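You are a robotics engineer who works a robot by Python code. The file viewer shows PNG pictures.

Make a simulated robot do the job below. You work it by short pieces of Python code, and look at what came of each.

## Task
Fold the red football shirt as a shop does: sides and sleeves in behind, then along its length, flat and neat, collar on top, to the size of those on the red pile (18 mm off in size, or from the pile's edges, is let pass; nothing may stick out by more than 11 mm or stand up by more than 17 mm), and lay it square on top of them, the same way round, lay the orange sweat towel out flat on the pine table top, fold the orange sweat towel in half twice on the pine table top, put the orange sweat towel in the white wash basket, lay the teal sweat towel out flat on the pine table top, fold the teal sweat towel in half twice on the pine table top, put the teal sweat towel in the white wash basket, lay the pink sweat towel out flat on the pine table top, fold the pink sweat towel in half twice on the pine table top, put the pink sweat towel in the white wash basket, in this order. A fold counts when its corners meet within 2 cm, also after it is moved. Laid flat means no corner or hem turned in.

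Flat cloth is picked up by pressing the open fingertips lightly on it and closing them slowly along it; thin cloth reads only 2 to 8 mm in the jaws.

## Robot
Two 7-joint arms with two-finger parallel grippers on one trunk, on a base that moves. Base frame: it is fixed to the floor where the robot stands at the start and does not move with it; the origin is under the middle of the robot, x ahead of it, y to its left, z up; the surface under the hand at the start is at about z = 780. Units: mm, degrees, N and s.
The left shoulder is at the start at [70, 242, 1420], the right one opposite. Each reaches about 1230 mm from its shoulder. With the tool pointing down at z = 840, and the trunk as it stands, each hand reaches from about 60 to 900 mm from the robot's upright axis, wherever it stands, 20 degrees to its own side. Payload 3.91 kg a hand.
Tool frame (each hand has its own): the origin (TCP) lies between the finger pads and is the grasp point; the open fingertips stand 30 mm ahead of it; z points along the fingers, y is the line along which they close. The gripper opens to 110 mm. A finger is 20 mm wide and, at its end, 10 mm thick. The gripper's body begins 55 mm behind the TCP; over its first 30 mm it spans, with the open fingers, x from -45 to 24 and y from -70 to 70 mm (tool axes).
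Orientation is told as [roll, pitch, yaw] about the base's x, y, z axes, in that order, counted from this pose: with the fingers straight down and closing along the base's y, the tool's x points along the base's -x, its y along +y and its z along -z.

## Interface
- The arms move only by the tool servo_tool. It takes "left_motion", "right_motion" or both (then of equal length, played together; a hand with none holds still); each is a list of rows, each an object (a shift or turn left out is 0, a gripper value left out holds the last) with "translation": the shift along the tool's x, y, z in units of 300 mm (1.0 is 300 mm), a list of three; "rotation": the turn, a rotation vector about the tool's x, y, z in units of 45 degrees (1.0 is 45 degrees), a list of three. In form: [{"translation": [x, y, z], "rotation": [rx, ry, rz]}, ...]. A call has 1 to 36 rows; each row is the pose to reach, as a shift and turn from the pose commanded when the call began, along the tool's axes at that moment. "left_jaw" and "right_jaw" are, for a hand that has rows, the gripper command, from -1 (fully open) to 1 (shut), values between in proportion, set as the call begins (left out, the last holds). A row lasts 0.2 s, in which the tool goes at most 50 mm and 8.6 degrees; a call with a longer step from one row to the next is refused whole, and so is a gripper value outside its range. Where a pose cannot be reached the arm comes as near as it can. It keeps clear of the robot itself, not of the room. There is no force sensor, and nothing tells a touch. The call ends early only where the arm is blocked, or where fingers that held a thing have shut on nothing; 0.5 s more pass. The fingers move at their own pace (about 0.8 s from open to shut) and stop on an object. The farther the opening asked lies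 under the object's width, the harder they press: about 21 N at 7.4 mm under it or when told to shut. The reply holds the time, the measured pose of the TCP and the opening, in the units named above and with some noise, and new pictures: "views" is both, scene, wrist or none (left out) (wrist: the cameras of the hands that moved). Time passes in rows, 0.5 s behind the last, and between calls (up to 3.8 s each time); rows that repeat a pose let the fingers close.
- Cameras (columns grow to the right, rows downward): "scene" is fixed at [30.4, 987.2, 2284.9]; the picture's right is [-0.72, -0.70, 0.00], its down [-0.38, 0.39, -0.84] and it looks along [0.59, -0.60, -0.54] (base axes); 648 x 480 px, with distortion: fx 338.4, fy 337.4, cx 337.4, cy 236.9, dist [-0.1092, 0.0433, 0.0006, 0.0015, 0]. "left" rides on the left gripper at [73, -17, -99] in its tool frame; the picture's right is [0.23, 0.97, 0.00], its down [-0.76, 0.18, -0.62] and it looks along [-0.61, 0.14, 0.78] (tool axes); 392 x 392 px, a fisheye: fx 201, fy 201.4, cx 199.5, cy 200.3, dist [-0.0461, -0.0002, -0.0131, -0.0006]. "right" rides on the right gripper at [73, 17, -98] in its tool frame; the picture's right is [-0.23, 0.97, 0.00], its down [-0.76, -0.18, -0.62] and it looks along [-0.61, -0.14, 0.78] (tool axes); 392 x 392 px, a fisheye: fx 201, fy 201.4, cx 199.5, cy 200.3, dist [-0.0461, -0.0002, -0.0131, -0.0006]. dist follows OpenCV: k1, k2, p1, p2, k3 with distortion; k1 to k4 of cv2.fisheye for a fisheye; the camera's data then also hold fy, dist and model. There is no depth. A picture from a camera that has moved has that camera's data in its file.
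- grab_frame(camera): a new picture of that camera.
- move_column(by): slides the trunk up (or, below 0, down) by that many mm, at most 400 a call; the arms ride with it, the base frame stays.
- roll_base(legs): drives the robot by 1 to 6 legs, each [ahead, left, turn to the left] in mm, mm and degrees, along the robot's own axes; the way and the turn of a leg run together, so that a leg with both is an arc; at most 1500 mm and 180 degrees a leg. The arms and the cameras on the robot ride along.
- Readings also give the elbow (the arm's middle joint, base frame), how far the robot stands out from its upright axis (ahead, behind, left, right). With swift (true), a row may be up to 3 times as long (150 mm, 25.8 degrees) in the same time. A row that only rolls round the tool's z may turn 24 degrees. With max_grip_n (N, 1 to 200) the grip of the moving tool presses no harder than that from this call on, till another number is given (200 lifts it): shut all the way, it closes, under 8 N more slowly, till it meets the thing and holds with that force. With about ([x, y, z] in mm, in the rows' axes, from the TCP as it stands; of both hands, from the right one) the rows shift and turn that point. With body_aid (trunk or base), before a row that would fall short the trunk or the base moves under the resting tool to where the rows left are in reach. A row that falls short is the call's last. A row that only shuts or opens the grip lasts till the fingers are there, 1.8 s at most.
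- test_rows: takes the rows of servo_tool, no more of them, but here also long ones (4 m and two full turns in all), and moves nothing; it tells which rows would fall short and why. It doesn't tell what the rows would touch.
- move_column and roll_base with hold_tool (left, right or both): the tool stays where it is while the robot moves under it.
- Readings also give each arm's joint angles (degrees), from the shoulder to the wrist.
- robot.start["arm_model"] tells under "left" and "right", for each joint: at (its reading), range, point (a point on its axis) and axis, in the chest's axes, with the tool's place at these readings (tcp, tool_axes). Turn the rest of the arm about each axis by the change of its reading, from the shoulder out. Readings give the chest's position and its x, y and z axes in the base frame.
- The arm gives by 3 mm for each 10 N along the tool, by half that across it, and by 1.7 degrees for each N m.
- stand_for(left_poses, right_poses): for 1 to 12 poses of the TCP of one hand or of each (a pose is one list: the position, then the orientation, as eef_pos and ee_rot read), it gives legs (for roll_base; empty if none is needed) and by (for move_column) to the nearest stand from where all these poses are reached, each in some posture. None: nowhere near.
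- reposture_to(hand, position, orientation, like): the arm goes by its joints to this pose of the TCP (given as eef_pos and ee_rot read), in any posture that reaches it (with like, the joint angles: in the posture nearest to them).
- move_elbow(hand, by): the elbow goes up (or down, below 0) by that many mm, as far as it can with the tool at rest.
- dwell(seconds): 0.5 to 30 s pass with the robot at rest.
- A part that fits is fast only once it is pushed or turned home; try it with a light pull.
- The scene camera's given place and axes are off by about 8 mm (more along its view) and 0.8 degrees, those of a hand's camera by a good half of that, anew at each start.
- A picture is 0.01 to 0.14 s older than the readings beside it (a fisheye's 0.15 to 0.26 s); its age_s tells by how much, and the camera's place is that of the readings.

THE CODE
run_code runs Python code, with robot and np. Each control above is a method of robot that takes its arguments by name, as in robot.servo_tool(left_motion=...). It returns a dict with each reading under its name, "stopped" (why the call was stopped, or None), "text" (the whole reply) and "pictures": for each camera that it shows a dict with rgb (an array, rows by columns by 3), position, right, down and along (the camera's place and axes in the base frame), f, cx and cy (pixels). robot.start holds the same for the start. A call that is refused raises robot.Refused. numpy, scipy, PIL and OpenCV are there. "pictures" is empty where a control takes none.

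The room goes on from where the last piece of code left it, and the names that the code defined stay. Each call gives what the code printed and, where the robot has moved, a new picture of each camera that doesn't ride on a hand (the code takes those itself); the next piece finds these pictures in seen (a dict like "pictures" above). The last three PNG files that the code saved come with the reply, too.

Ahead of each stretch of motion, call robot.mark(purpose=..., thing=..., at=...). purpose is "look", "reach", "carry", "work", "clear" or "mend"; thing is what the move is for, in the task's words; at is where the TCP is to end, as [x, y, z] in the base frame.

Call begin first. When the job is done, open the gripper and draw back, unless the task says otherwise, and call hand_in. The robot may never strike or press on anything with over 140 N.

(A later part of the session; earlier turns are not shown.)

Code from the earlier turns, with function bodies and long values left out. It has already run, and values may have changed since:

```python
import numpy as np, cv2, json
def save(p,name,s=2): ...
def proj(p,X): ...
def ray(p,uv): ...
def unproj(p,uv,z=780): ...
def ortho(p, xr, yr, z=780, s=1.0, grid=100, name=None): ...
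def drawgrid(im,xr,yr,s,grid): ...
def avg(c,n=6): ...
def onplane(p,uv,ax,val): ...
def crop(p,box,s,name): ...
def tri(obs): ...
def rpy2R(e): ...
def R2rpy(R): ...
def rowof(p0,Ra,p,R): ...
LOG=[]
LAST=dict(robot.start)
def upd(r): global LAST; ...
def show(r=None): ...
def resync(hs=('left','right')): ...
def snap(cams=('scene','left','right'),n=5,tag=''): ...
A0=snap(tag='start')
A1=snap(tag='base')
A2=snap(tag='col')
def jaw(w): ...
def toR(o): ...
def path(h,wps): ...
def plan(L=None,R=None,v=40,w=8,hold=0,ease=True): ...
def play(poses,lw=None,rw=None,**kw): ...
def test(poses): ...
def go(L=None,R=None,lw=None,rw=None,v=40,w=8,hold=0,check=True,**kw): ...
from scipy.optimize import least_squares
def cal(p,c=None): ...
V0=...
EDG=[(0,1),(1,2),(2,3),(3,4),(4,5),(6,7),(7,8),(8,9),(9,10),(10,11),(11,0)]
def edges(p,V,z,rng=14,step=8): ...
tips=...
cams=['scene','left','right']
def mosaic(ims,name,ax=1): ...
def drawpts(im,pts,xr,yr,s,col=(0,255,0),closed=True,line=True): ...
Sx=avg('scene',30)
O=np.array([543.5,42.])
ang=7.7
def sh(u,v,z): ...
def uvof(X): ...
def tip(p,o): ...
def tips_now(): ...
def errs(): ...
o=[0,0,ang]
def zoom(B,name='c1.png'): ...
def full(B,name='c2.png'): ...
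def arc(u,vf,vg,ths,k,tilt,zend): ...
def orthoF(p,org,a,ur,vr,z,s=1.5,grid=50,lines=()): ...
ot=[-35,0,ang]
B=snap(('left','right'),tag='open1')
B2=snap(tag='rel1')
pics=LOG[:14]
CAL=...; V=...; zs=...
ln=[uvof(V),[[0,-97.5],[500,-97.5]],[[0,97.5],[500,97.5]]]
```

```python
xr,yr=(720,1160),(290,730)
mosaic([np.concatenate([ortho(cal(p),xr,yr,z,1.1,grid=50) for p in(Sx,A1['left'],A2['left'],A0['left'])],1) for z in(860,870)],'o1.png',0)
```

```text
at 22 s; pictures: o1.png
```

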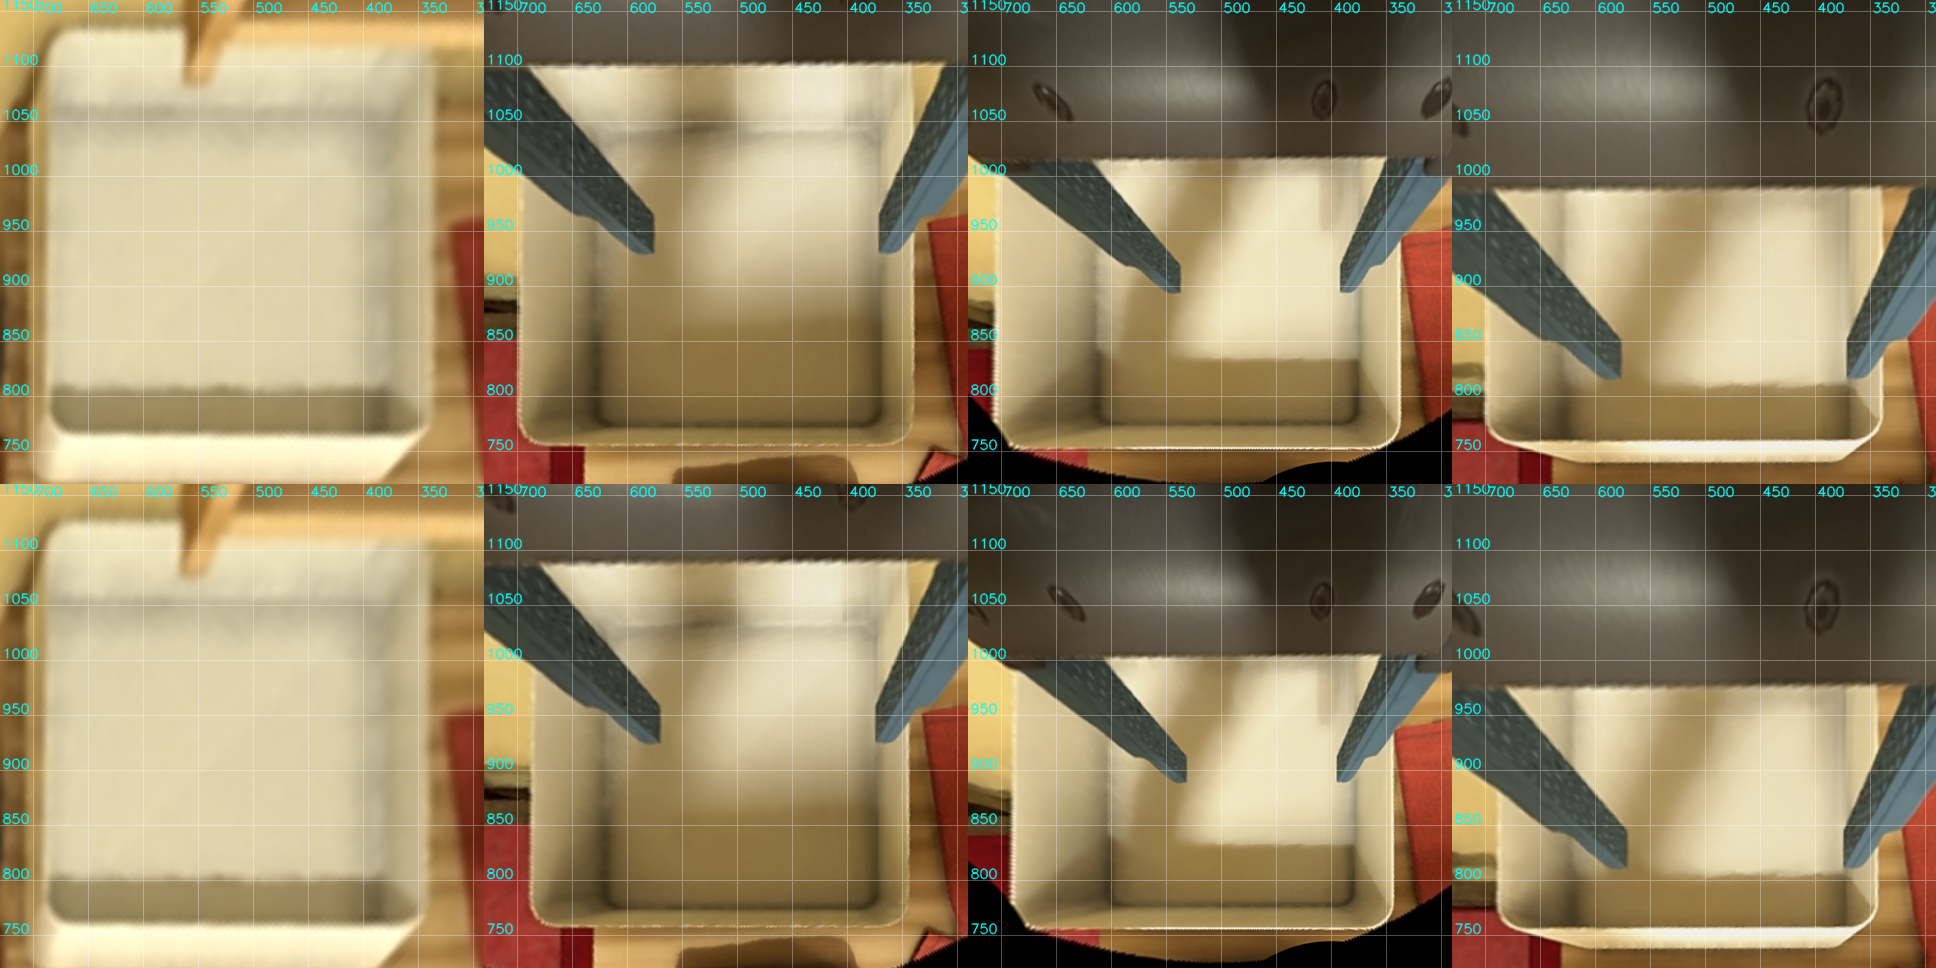

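```python
robot.mark(purpose='reach',thing='red football shirt',at=sh(481,157,812).tolist())
go(L=[tip(sh(478,140,850),o)],R=[tip(sh(118,200,850),o)],lw=32,rw=32); errs()
B3=snap(tag='above2'); full(B3)
mosaic([orthoF(p,O,ang,(-40,540),(-130,310),783,1.3,lines=ln) for p in(B3['left'],B3['right'],B3['scene'])],'o1.png')
crop(B3['right'],(20,50,210,250),6,'c1.png')
```

```text
l cmdtip [998.4 244.8 850. ] err [-0.9  0.8  0.6] w 31.9  r cmdtip [633.6 256.  850. ] err [-2.9  1.3 -1.6] w 31.6 None
at 24 s; pictures: scene, c2.png, o1.png, c1.png
```

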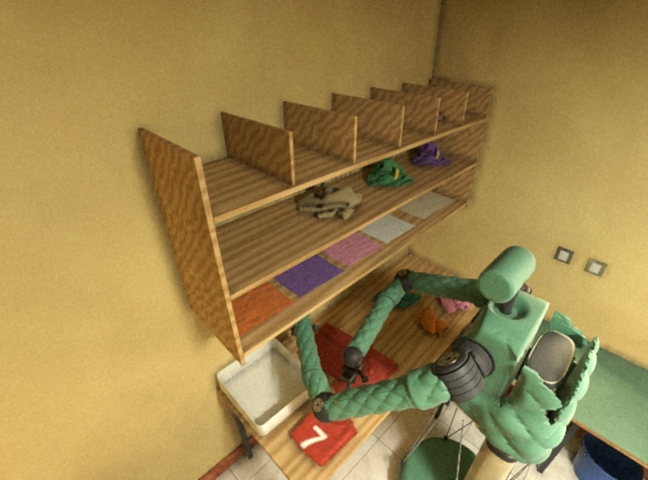

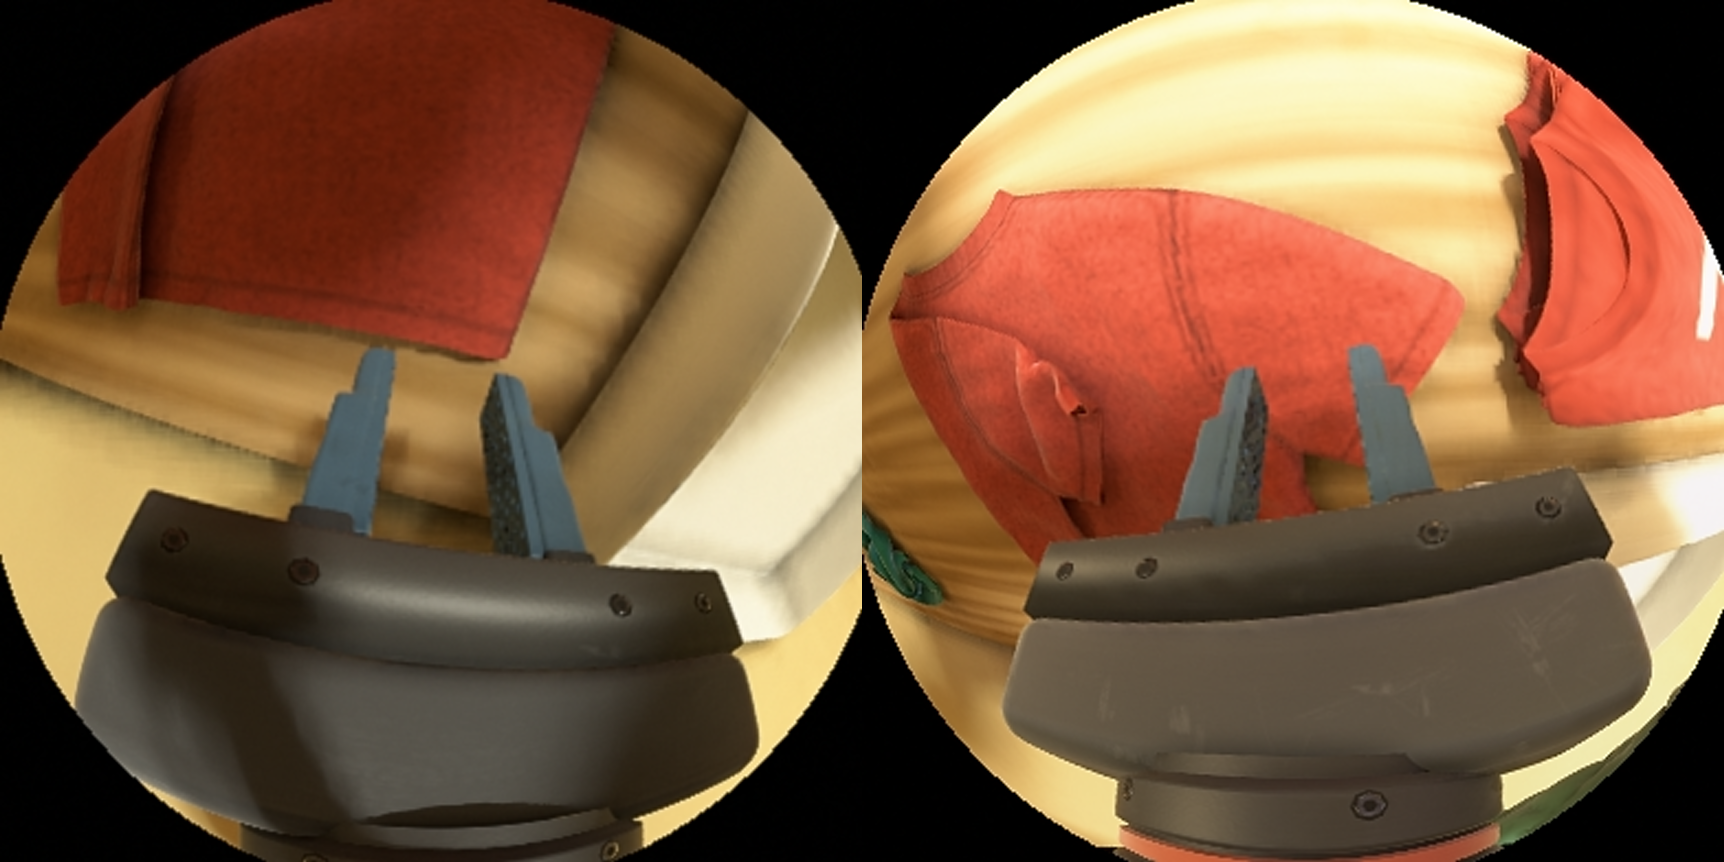

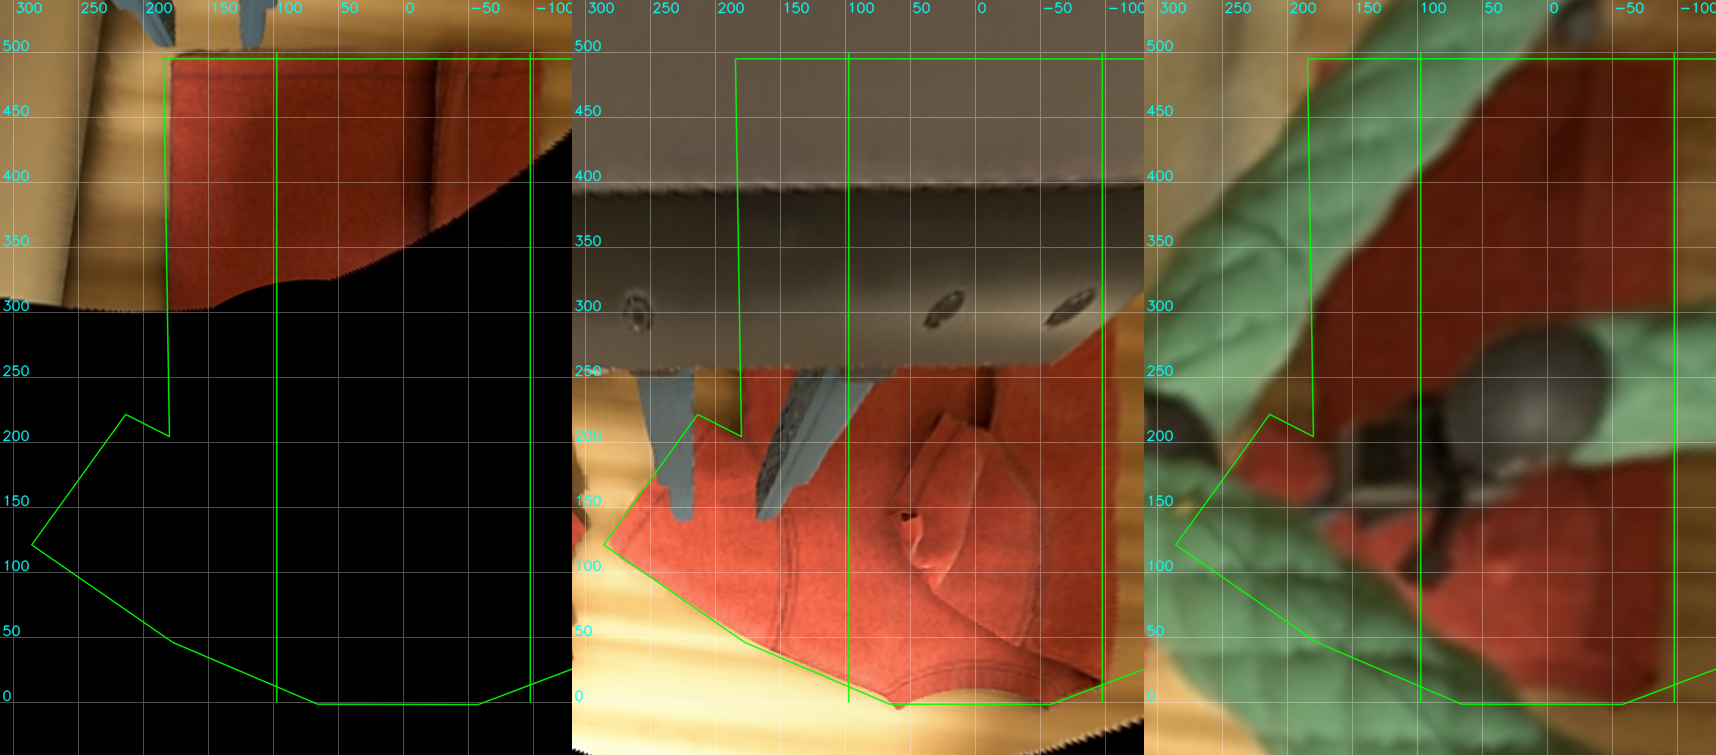

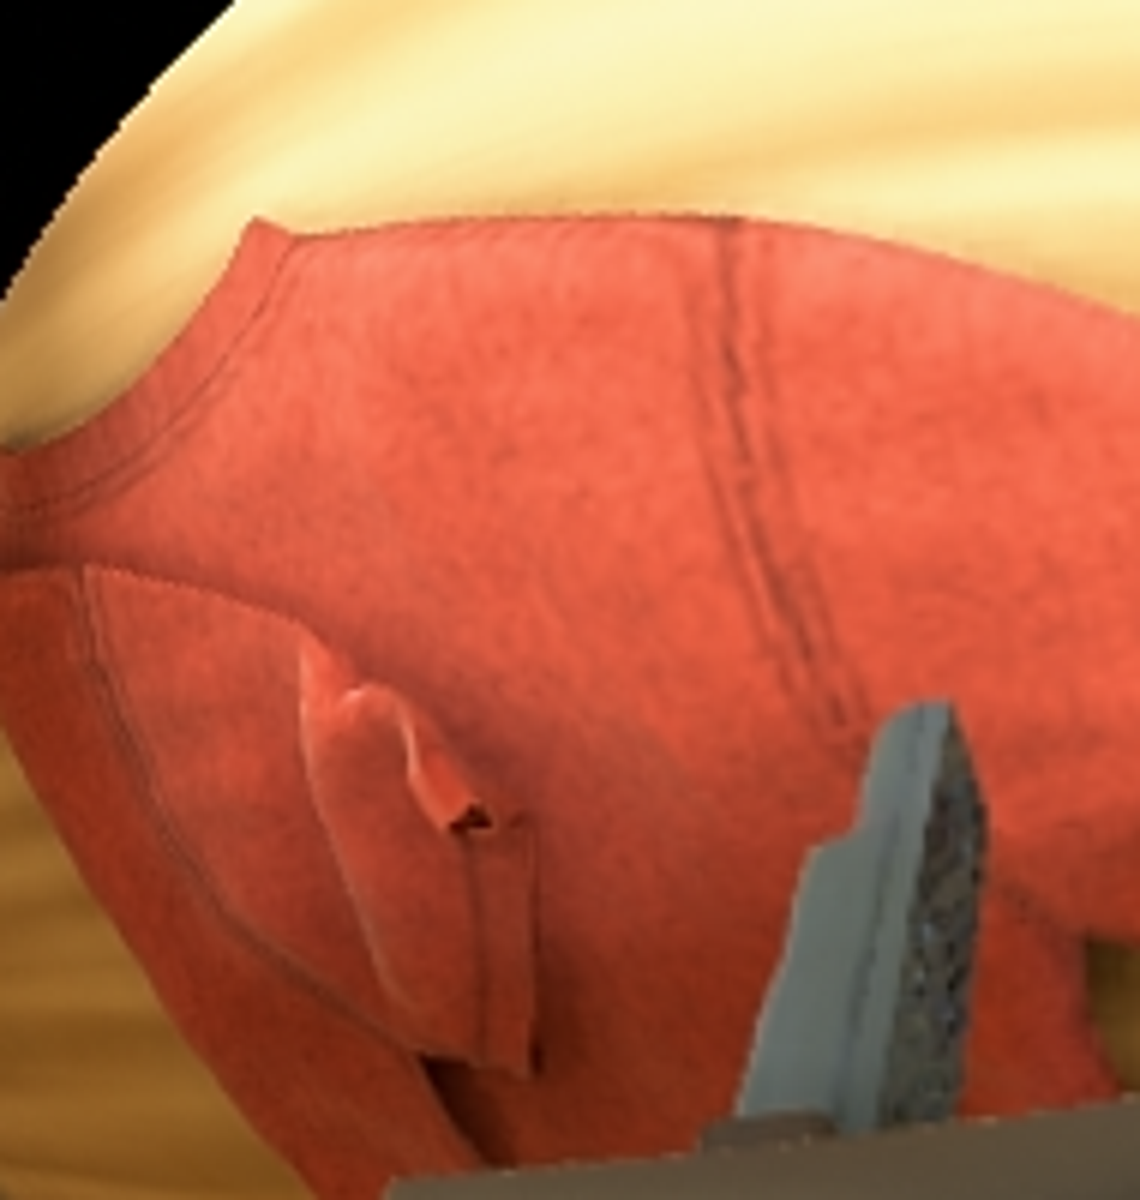

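```python
def T2(pa,ua,pb,ub):
    X,e=tri([(cal(pa),np.array(ua,float)),(cal(pb),np.array(ub,float))]); return X,e
def cpx(box,s,uv): return np.array(box[:2])+(np.array(uv)+.5)/s-.5
for nm,a,b in[('curl',(715,662),(470,817)),('ridge',(625,513),(370,686)),('pleat',(548,447),(305,640)),('neck',(550,42),(257,217)),('seam',(272,352),(84,566))]:
    X,e=T2(B2['right'],cpx((70,40),6,a),B3['right'],cpx((20,50),6,b)); print(nm,uvof(X).round(0),X[2],e)
crop(B3['right'],(260,10,392,210),6,'c1.png')
```

```text
curl [131.  70.] 805.0 [array([ 0., -0.]), array([-0.,  0.])]
ridge [99. 57.] 798.4 [array([0.1, 0.3]), array([-0.1, -0.3])]
pleat [84. 42.] 794.5 [array([0.4, 1.2]), array([-0.5, -1.1])]
neck [-5. 61.] 783.2 [array([-0., -0.]), array([0., 0.])]
seam [ 43. -21.] 792.9 [array([0. , 0.1]), array([-0. , -0.1])]
at 24 s; pictures: c1.png
```

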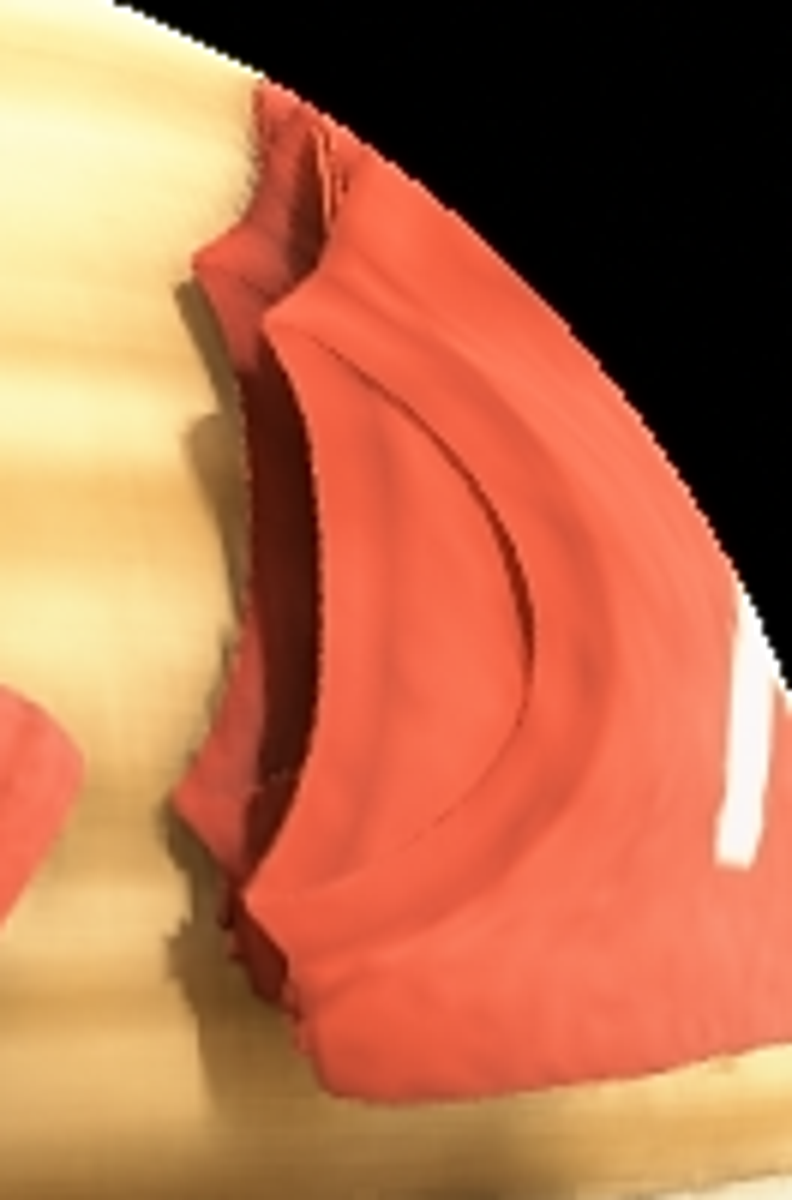

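```python
resync()
robot.mark(purpose='work',thing='red football shirt',at=sh(119,85,820).tolist())
go(R=[tip(sh(112,40,835),o),tip(sh(110,-2,803),o),tip(sh(111,8,790.5),o),tip(sh(116,45,790),o),tip(sh(121,80,789.5),o),tip(sh(121,105,808),o),tip(sh(120,200,845),o)],v=28); errs()
B4=snap(('right',),tag='brush'); crop(B4['right'],(20,50,210,250),6,'c1.png')
mosaic([orthoF(p,O,ang,(-40,300),(-130,310),790,2,lines=ln) for p in(B3['right'],B4['right'])],'o1.png')
```

```text
l cmdtip [997.6 245.7 850.6] err [ 0.4 -0.5  0. ] w 31.9  r cmdtip [635.6 256.3 845. ] err [-0.  -0.5  0.5] w 31.6 None
at 28 s; pictures: scene, c1.png, o1.png
```

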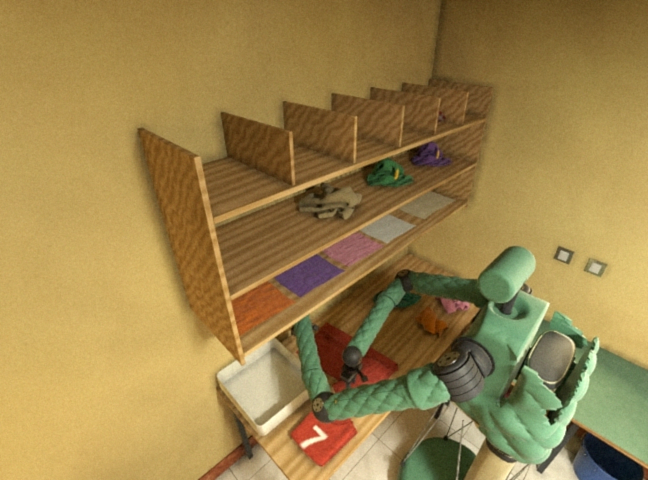

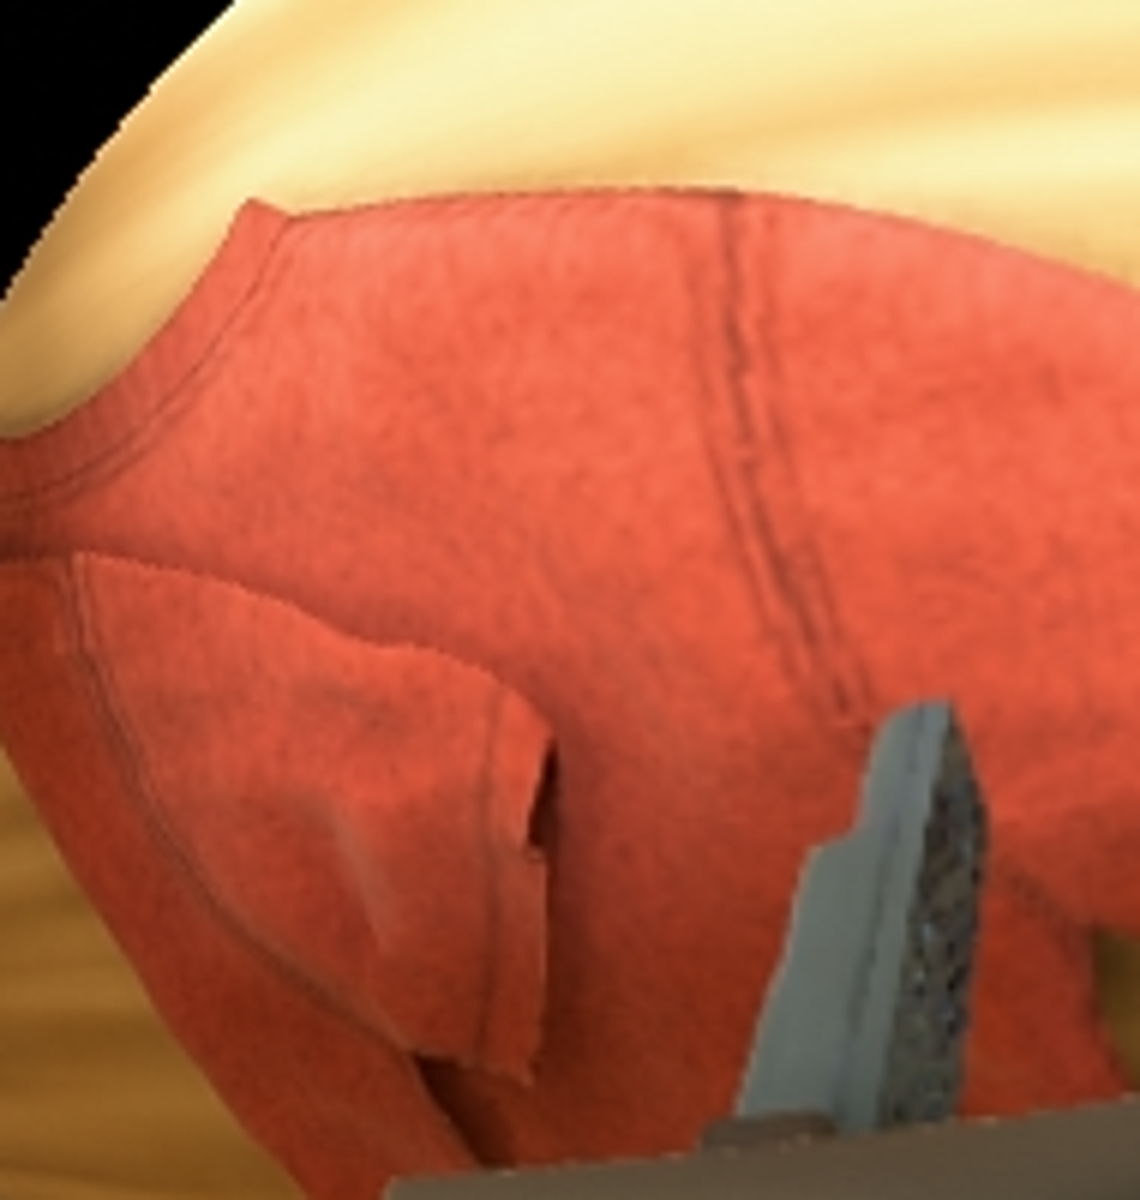

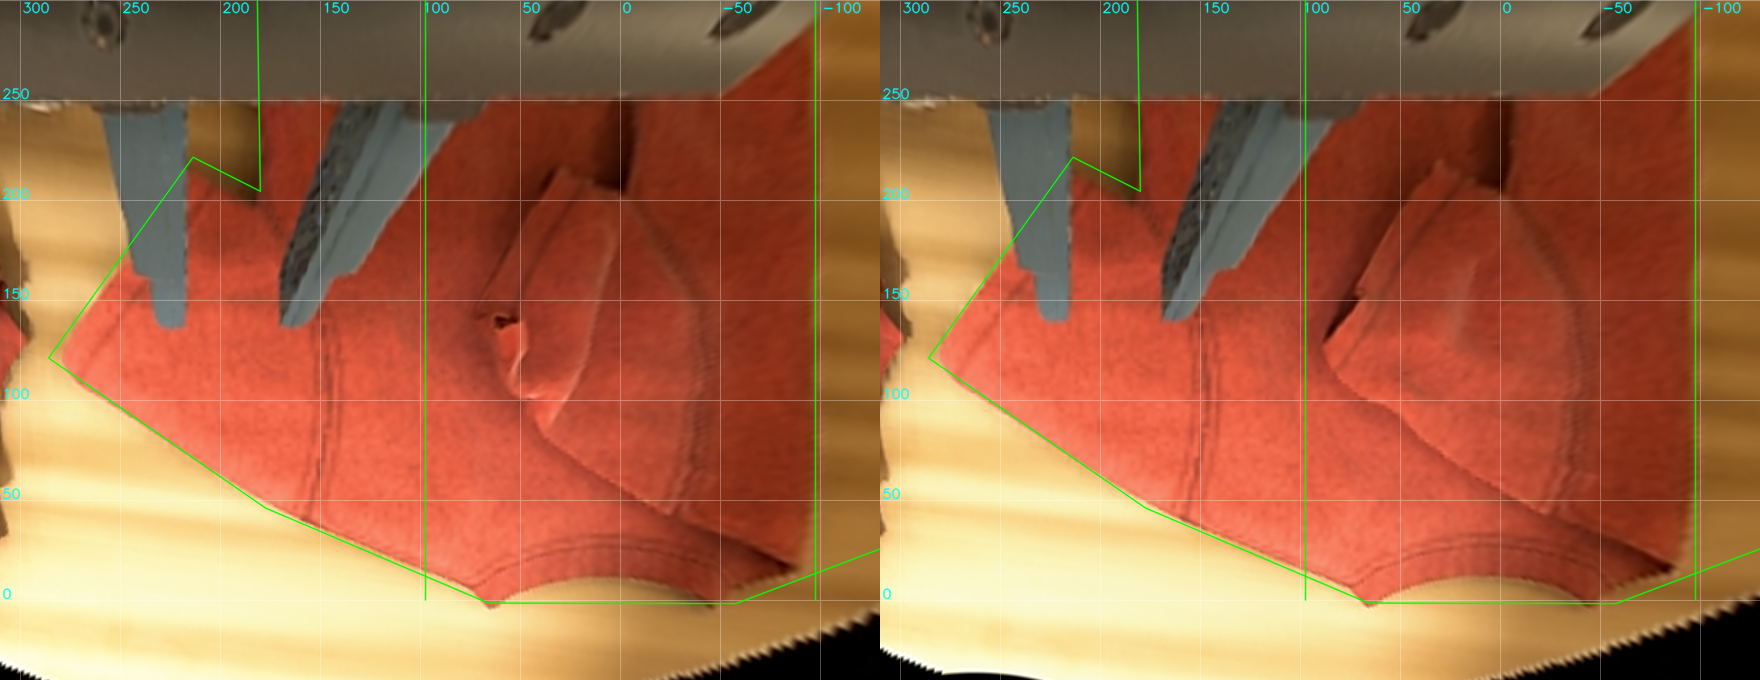

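```python
robot.mark(purpose='reach',thing='red football shirt',at=sh(481,157,811).tolist())
go(L=[tip(sh(481,155,812),o),tip(sh(481,157,780.5),o)],R=[tip(sh(120,258,812),o),tip(sh(120,262,780.5),o)],lw=32,rw=32,v=25); errs()
B=snap(('left','right'),tag='touch2'); zoom(B)
```

```text
l cmdtip [999.1 262.  780.5] err [ 0.2 -0.7  2.1] w 31.9  r cmdtip [627.3 317.7 780.5] err [-0.1 -0.5  2.1] w 31.6 None
at 29 s; pictures: scene, c1.png
```

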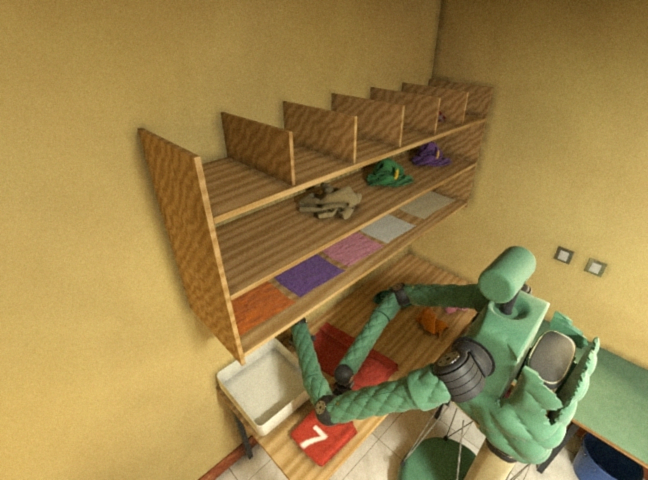

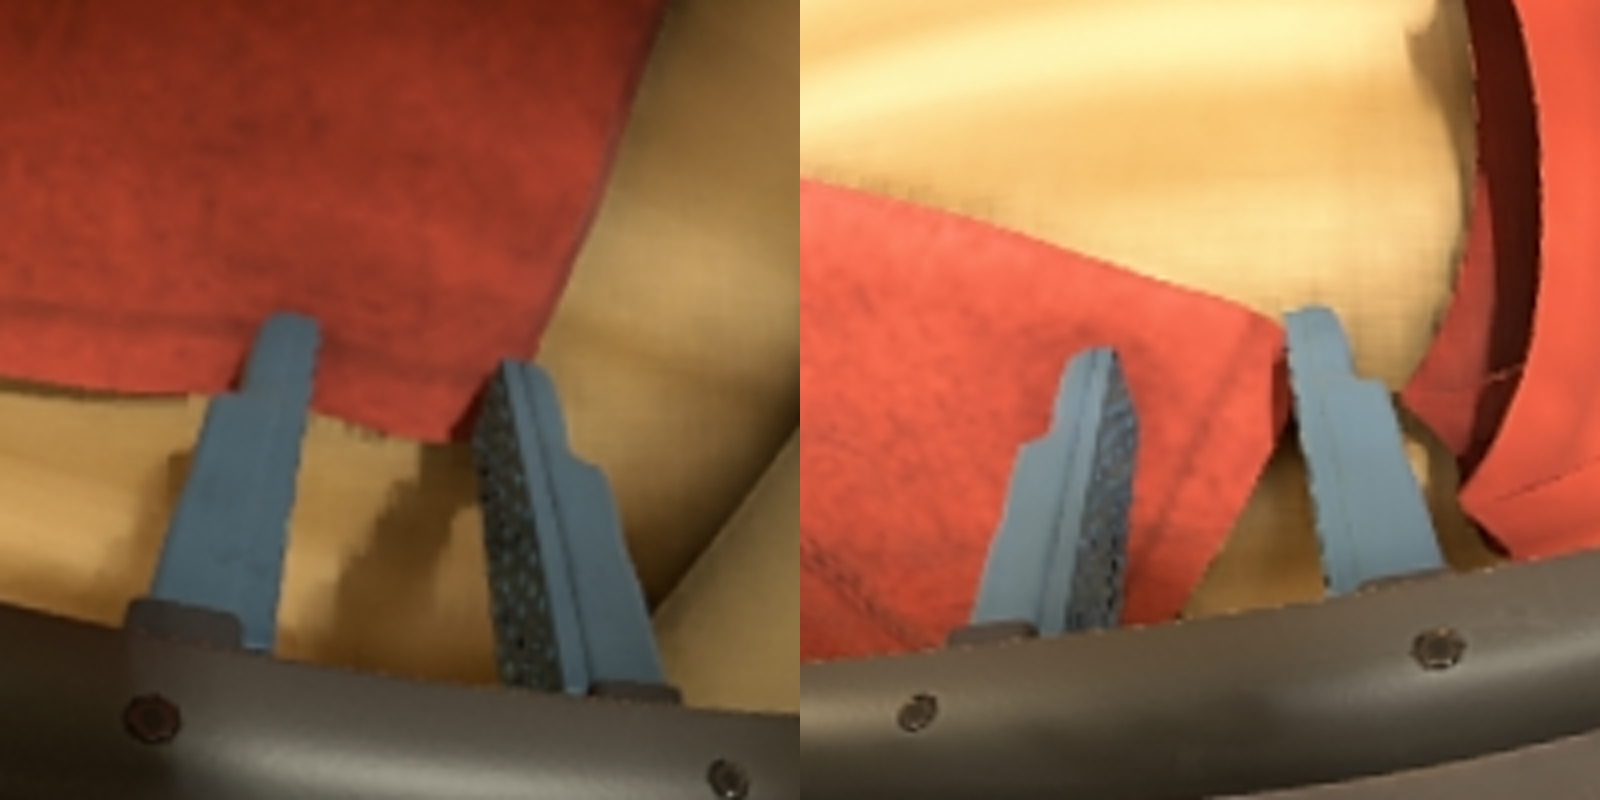

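```python
robot.mark(purpose='work',thing='red football shirt',at=sh(481,77,825).tolist())
for wv in (22,13,0):
    play(plan(L=[tip(sh(481,141+wv/2,780.5),o)],R=[tip(sh(120,246+wv/2,780.5),o)],hold=0 if wv else 2),lw=wv,rw=wv); errs()
B=snap(('left','right'),tag='pinch2'); zoom(B); show()
if min(LAST['left_width'],LAST['right_width'])>2.5:
    ths=[15,30,50,70,90,110,130,150,168]
    go(L=arc(482,109,141,ths,1.0,35,799),R=arc(120,109,246,ths,.88,35,803),v=28); errs()
    B2=snap(tag='arc3'); full(B2)
    ln=[uvof(V),[[0,-92],[500,-92]],[[0,102],[500,102]]]
    mosaic([orthoF(p,O,ang,(-40,540),(-200,230),788,1.3,lines=ln) for p in(B2['left'],B2['right'],B2['scene'])],'o1.png')
```

```text
l cmdtip [999.8 257.1 780.5] err [ 0.5 -0.6  2. ] w 21.9  r cmdtip [628.  312.8 780.5] err [ 0.3 -0.1  2. ] w 21.9 None
l cmdtip [1000.4  252.6  780.5] err [ 0.6 -0.6  2.1] w 12.2  r cmdtip [628.6 308.3 780.5] err [0.4 0.4 2. ] w 12.2 None
l cmdtip [1001.3  246.2  780.5] err [ 0.6 -0.4  2.1] w 4.1  r cmdtip [629.5 301.9 780.5] err [0.4 0.9 2. ] w 4.6 None
left [1001.9, 245.8, 812.6] [0.1, 0.0, 7.8] w 4.1 cmd [1001.3  246.2  810.5] [0.  0.  7.7] elb [545.1, 467.0, 1014.0] q [44.2, 27.3, -47.1, 73.7, 46.8, -92.3, 37.5]
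right [629.9, 302.8, 812.5] [0.3, 0.2, 8.0] w 4.6 cmd [629.5 301.9 810.5] [0.  0.  7.7] elb [677.0, -183.0, 1135.0] q [67.5, -2.5, -105.9, 92.2, 66.0, -76.7, 92.7]
t 31.8 stopped None base [115.8, -3.5, 0.0] chest [125.8, 4.3, 1349.3]
l cmdtip [1010.7  183.6  804.6] err [ 0.3 -1.2 -0.3] w 4.1  r cmdtip [665.8  33.3 826.7] err [ 0.8 -0.5 -0.1] w 4.3 None
at 36 s; pictures: scene, c1.png, c2.png, o1.png
```

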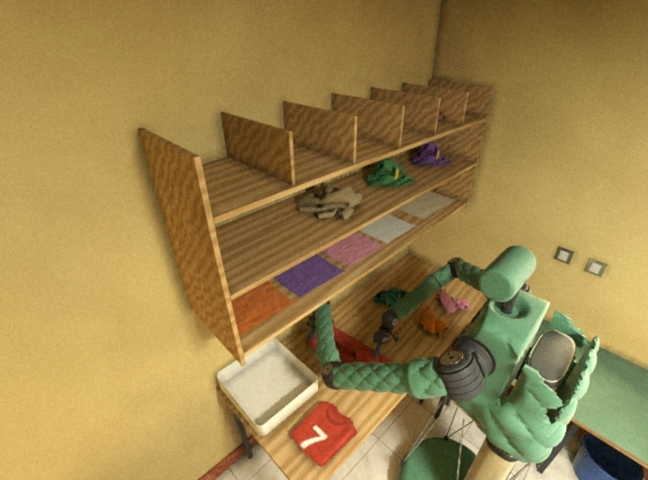

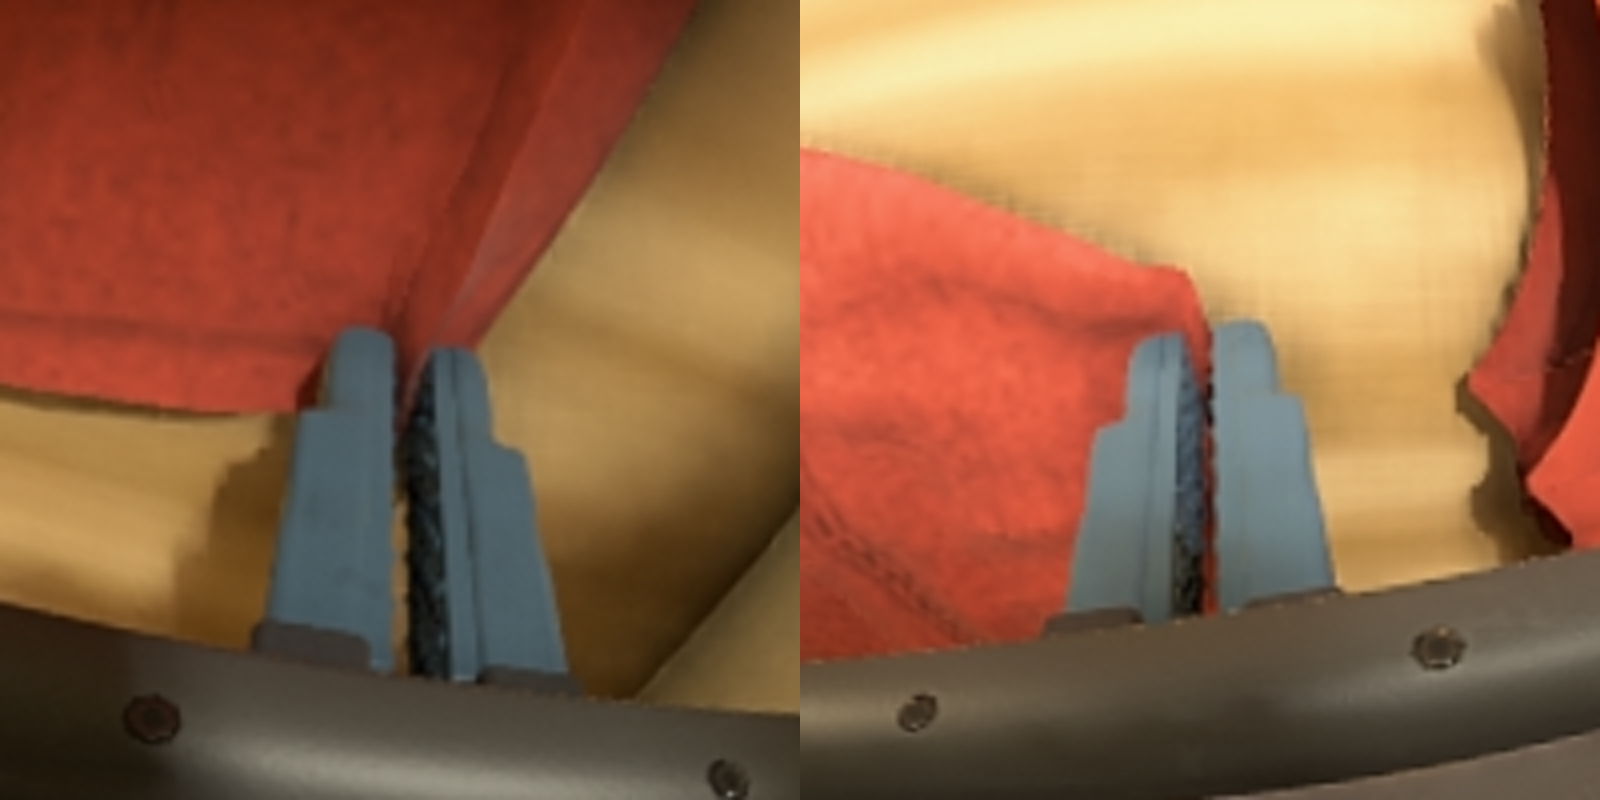

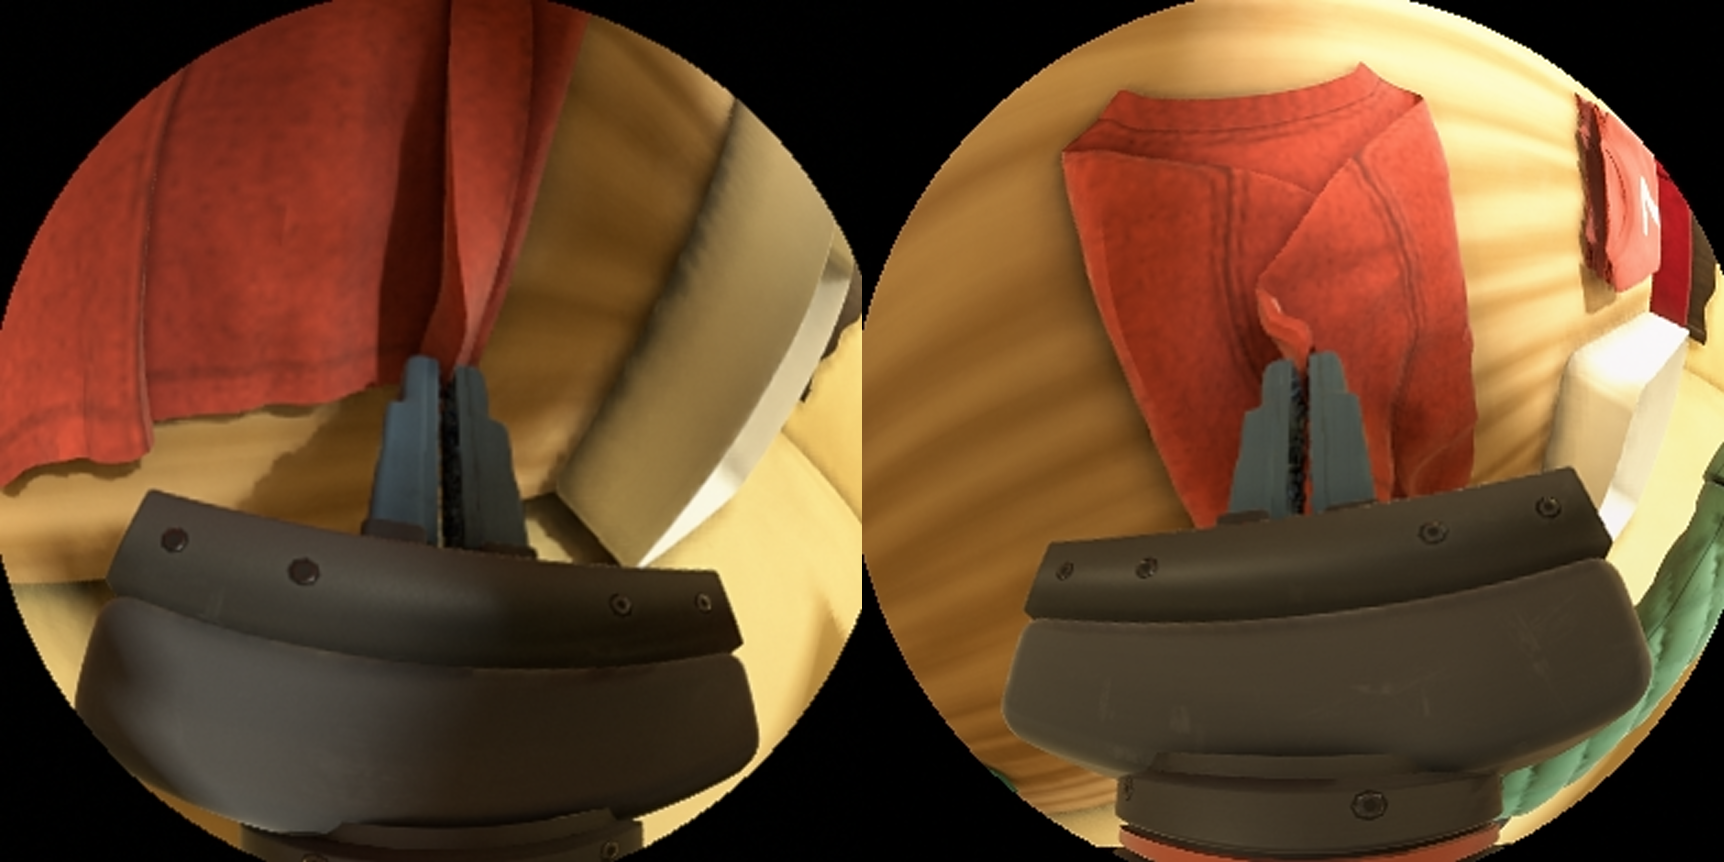

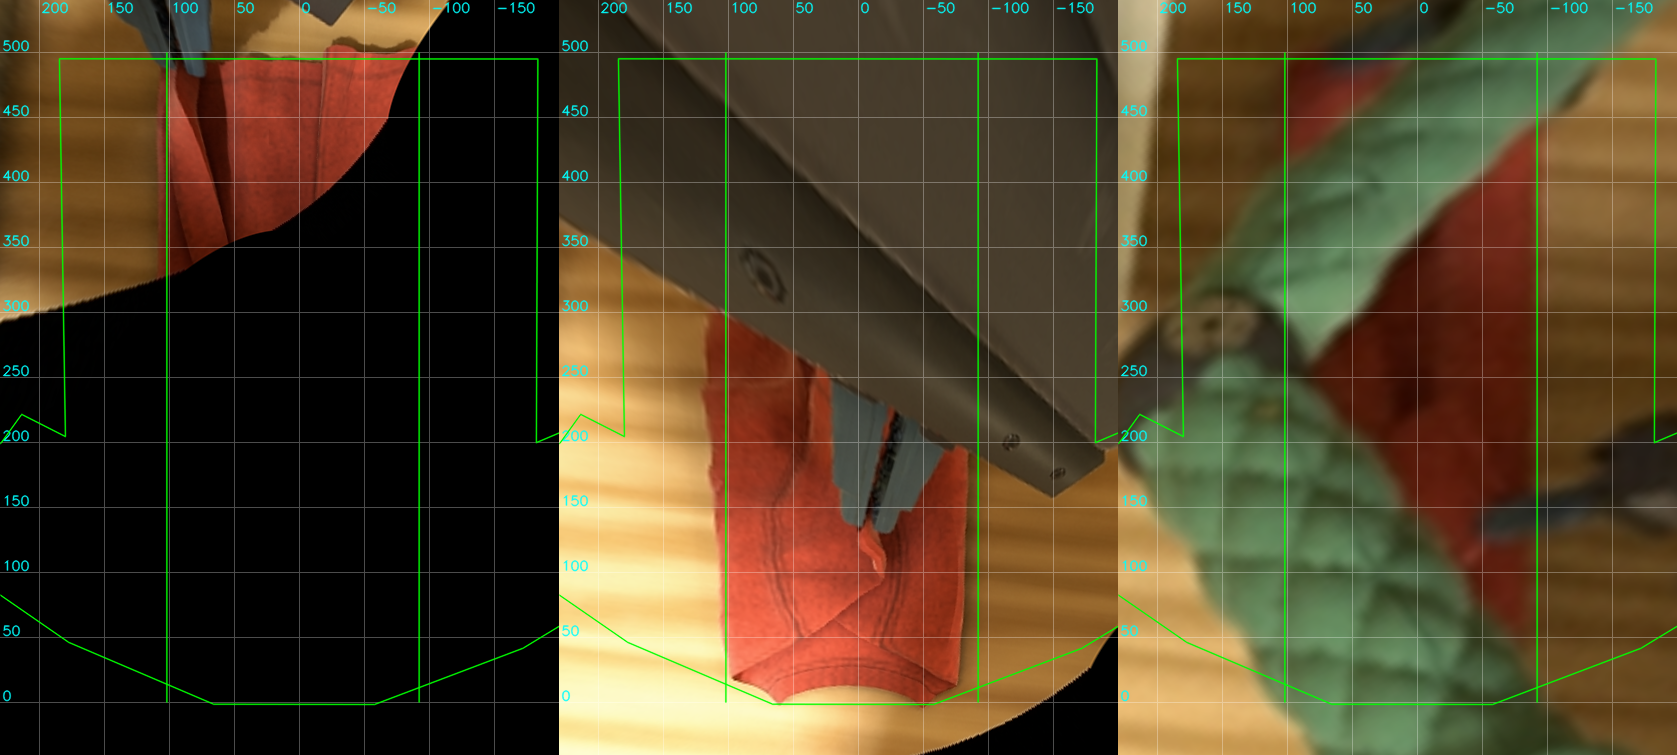

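```python
ot=[35,0,ang]
go(L=[tip(sh(482,67,799),ot)],R=[tip(sh(106,-27,806),ot)],v=20); errs()
B2=snap(tag='arc4'); full(B2)
mosaic([orthoF(p,O,ang,(-40,540),(-200,230),790,1.3,lines=ln) for p in(B2['left'],B2['right'],B2['scene'])],'o1.png')
```

```text
l cmdtip [1012.2  173.   799. ] err [ 0.9 -0.   0.2] w 4.1  r cmdtip [652.2  29.4 806. ] err [ 0.7 -0.1 -0.4] w 4.3 None
at 37 s; pictures: scene, c2.png, o1.png
```

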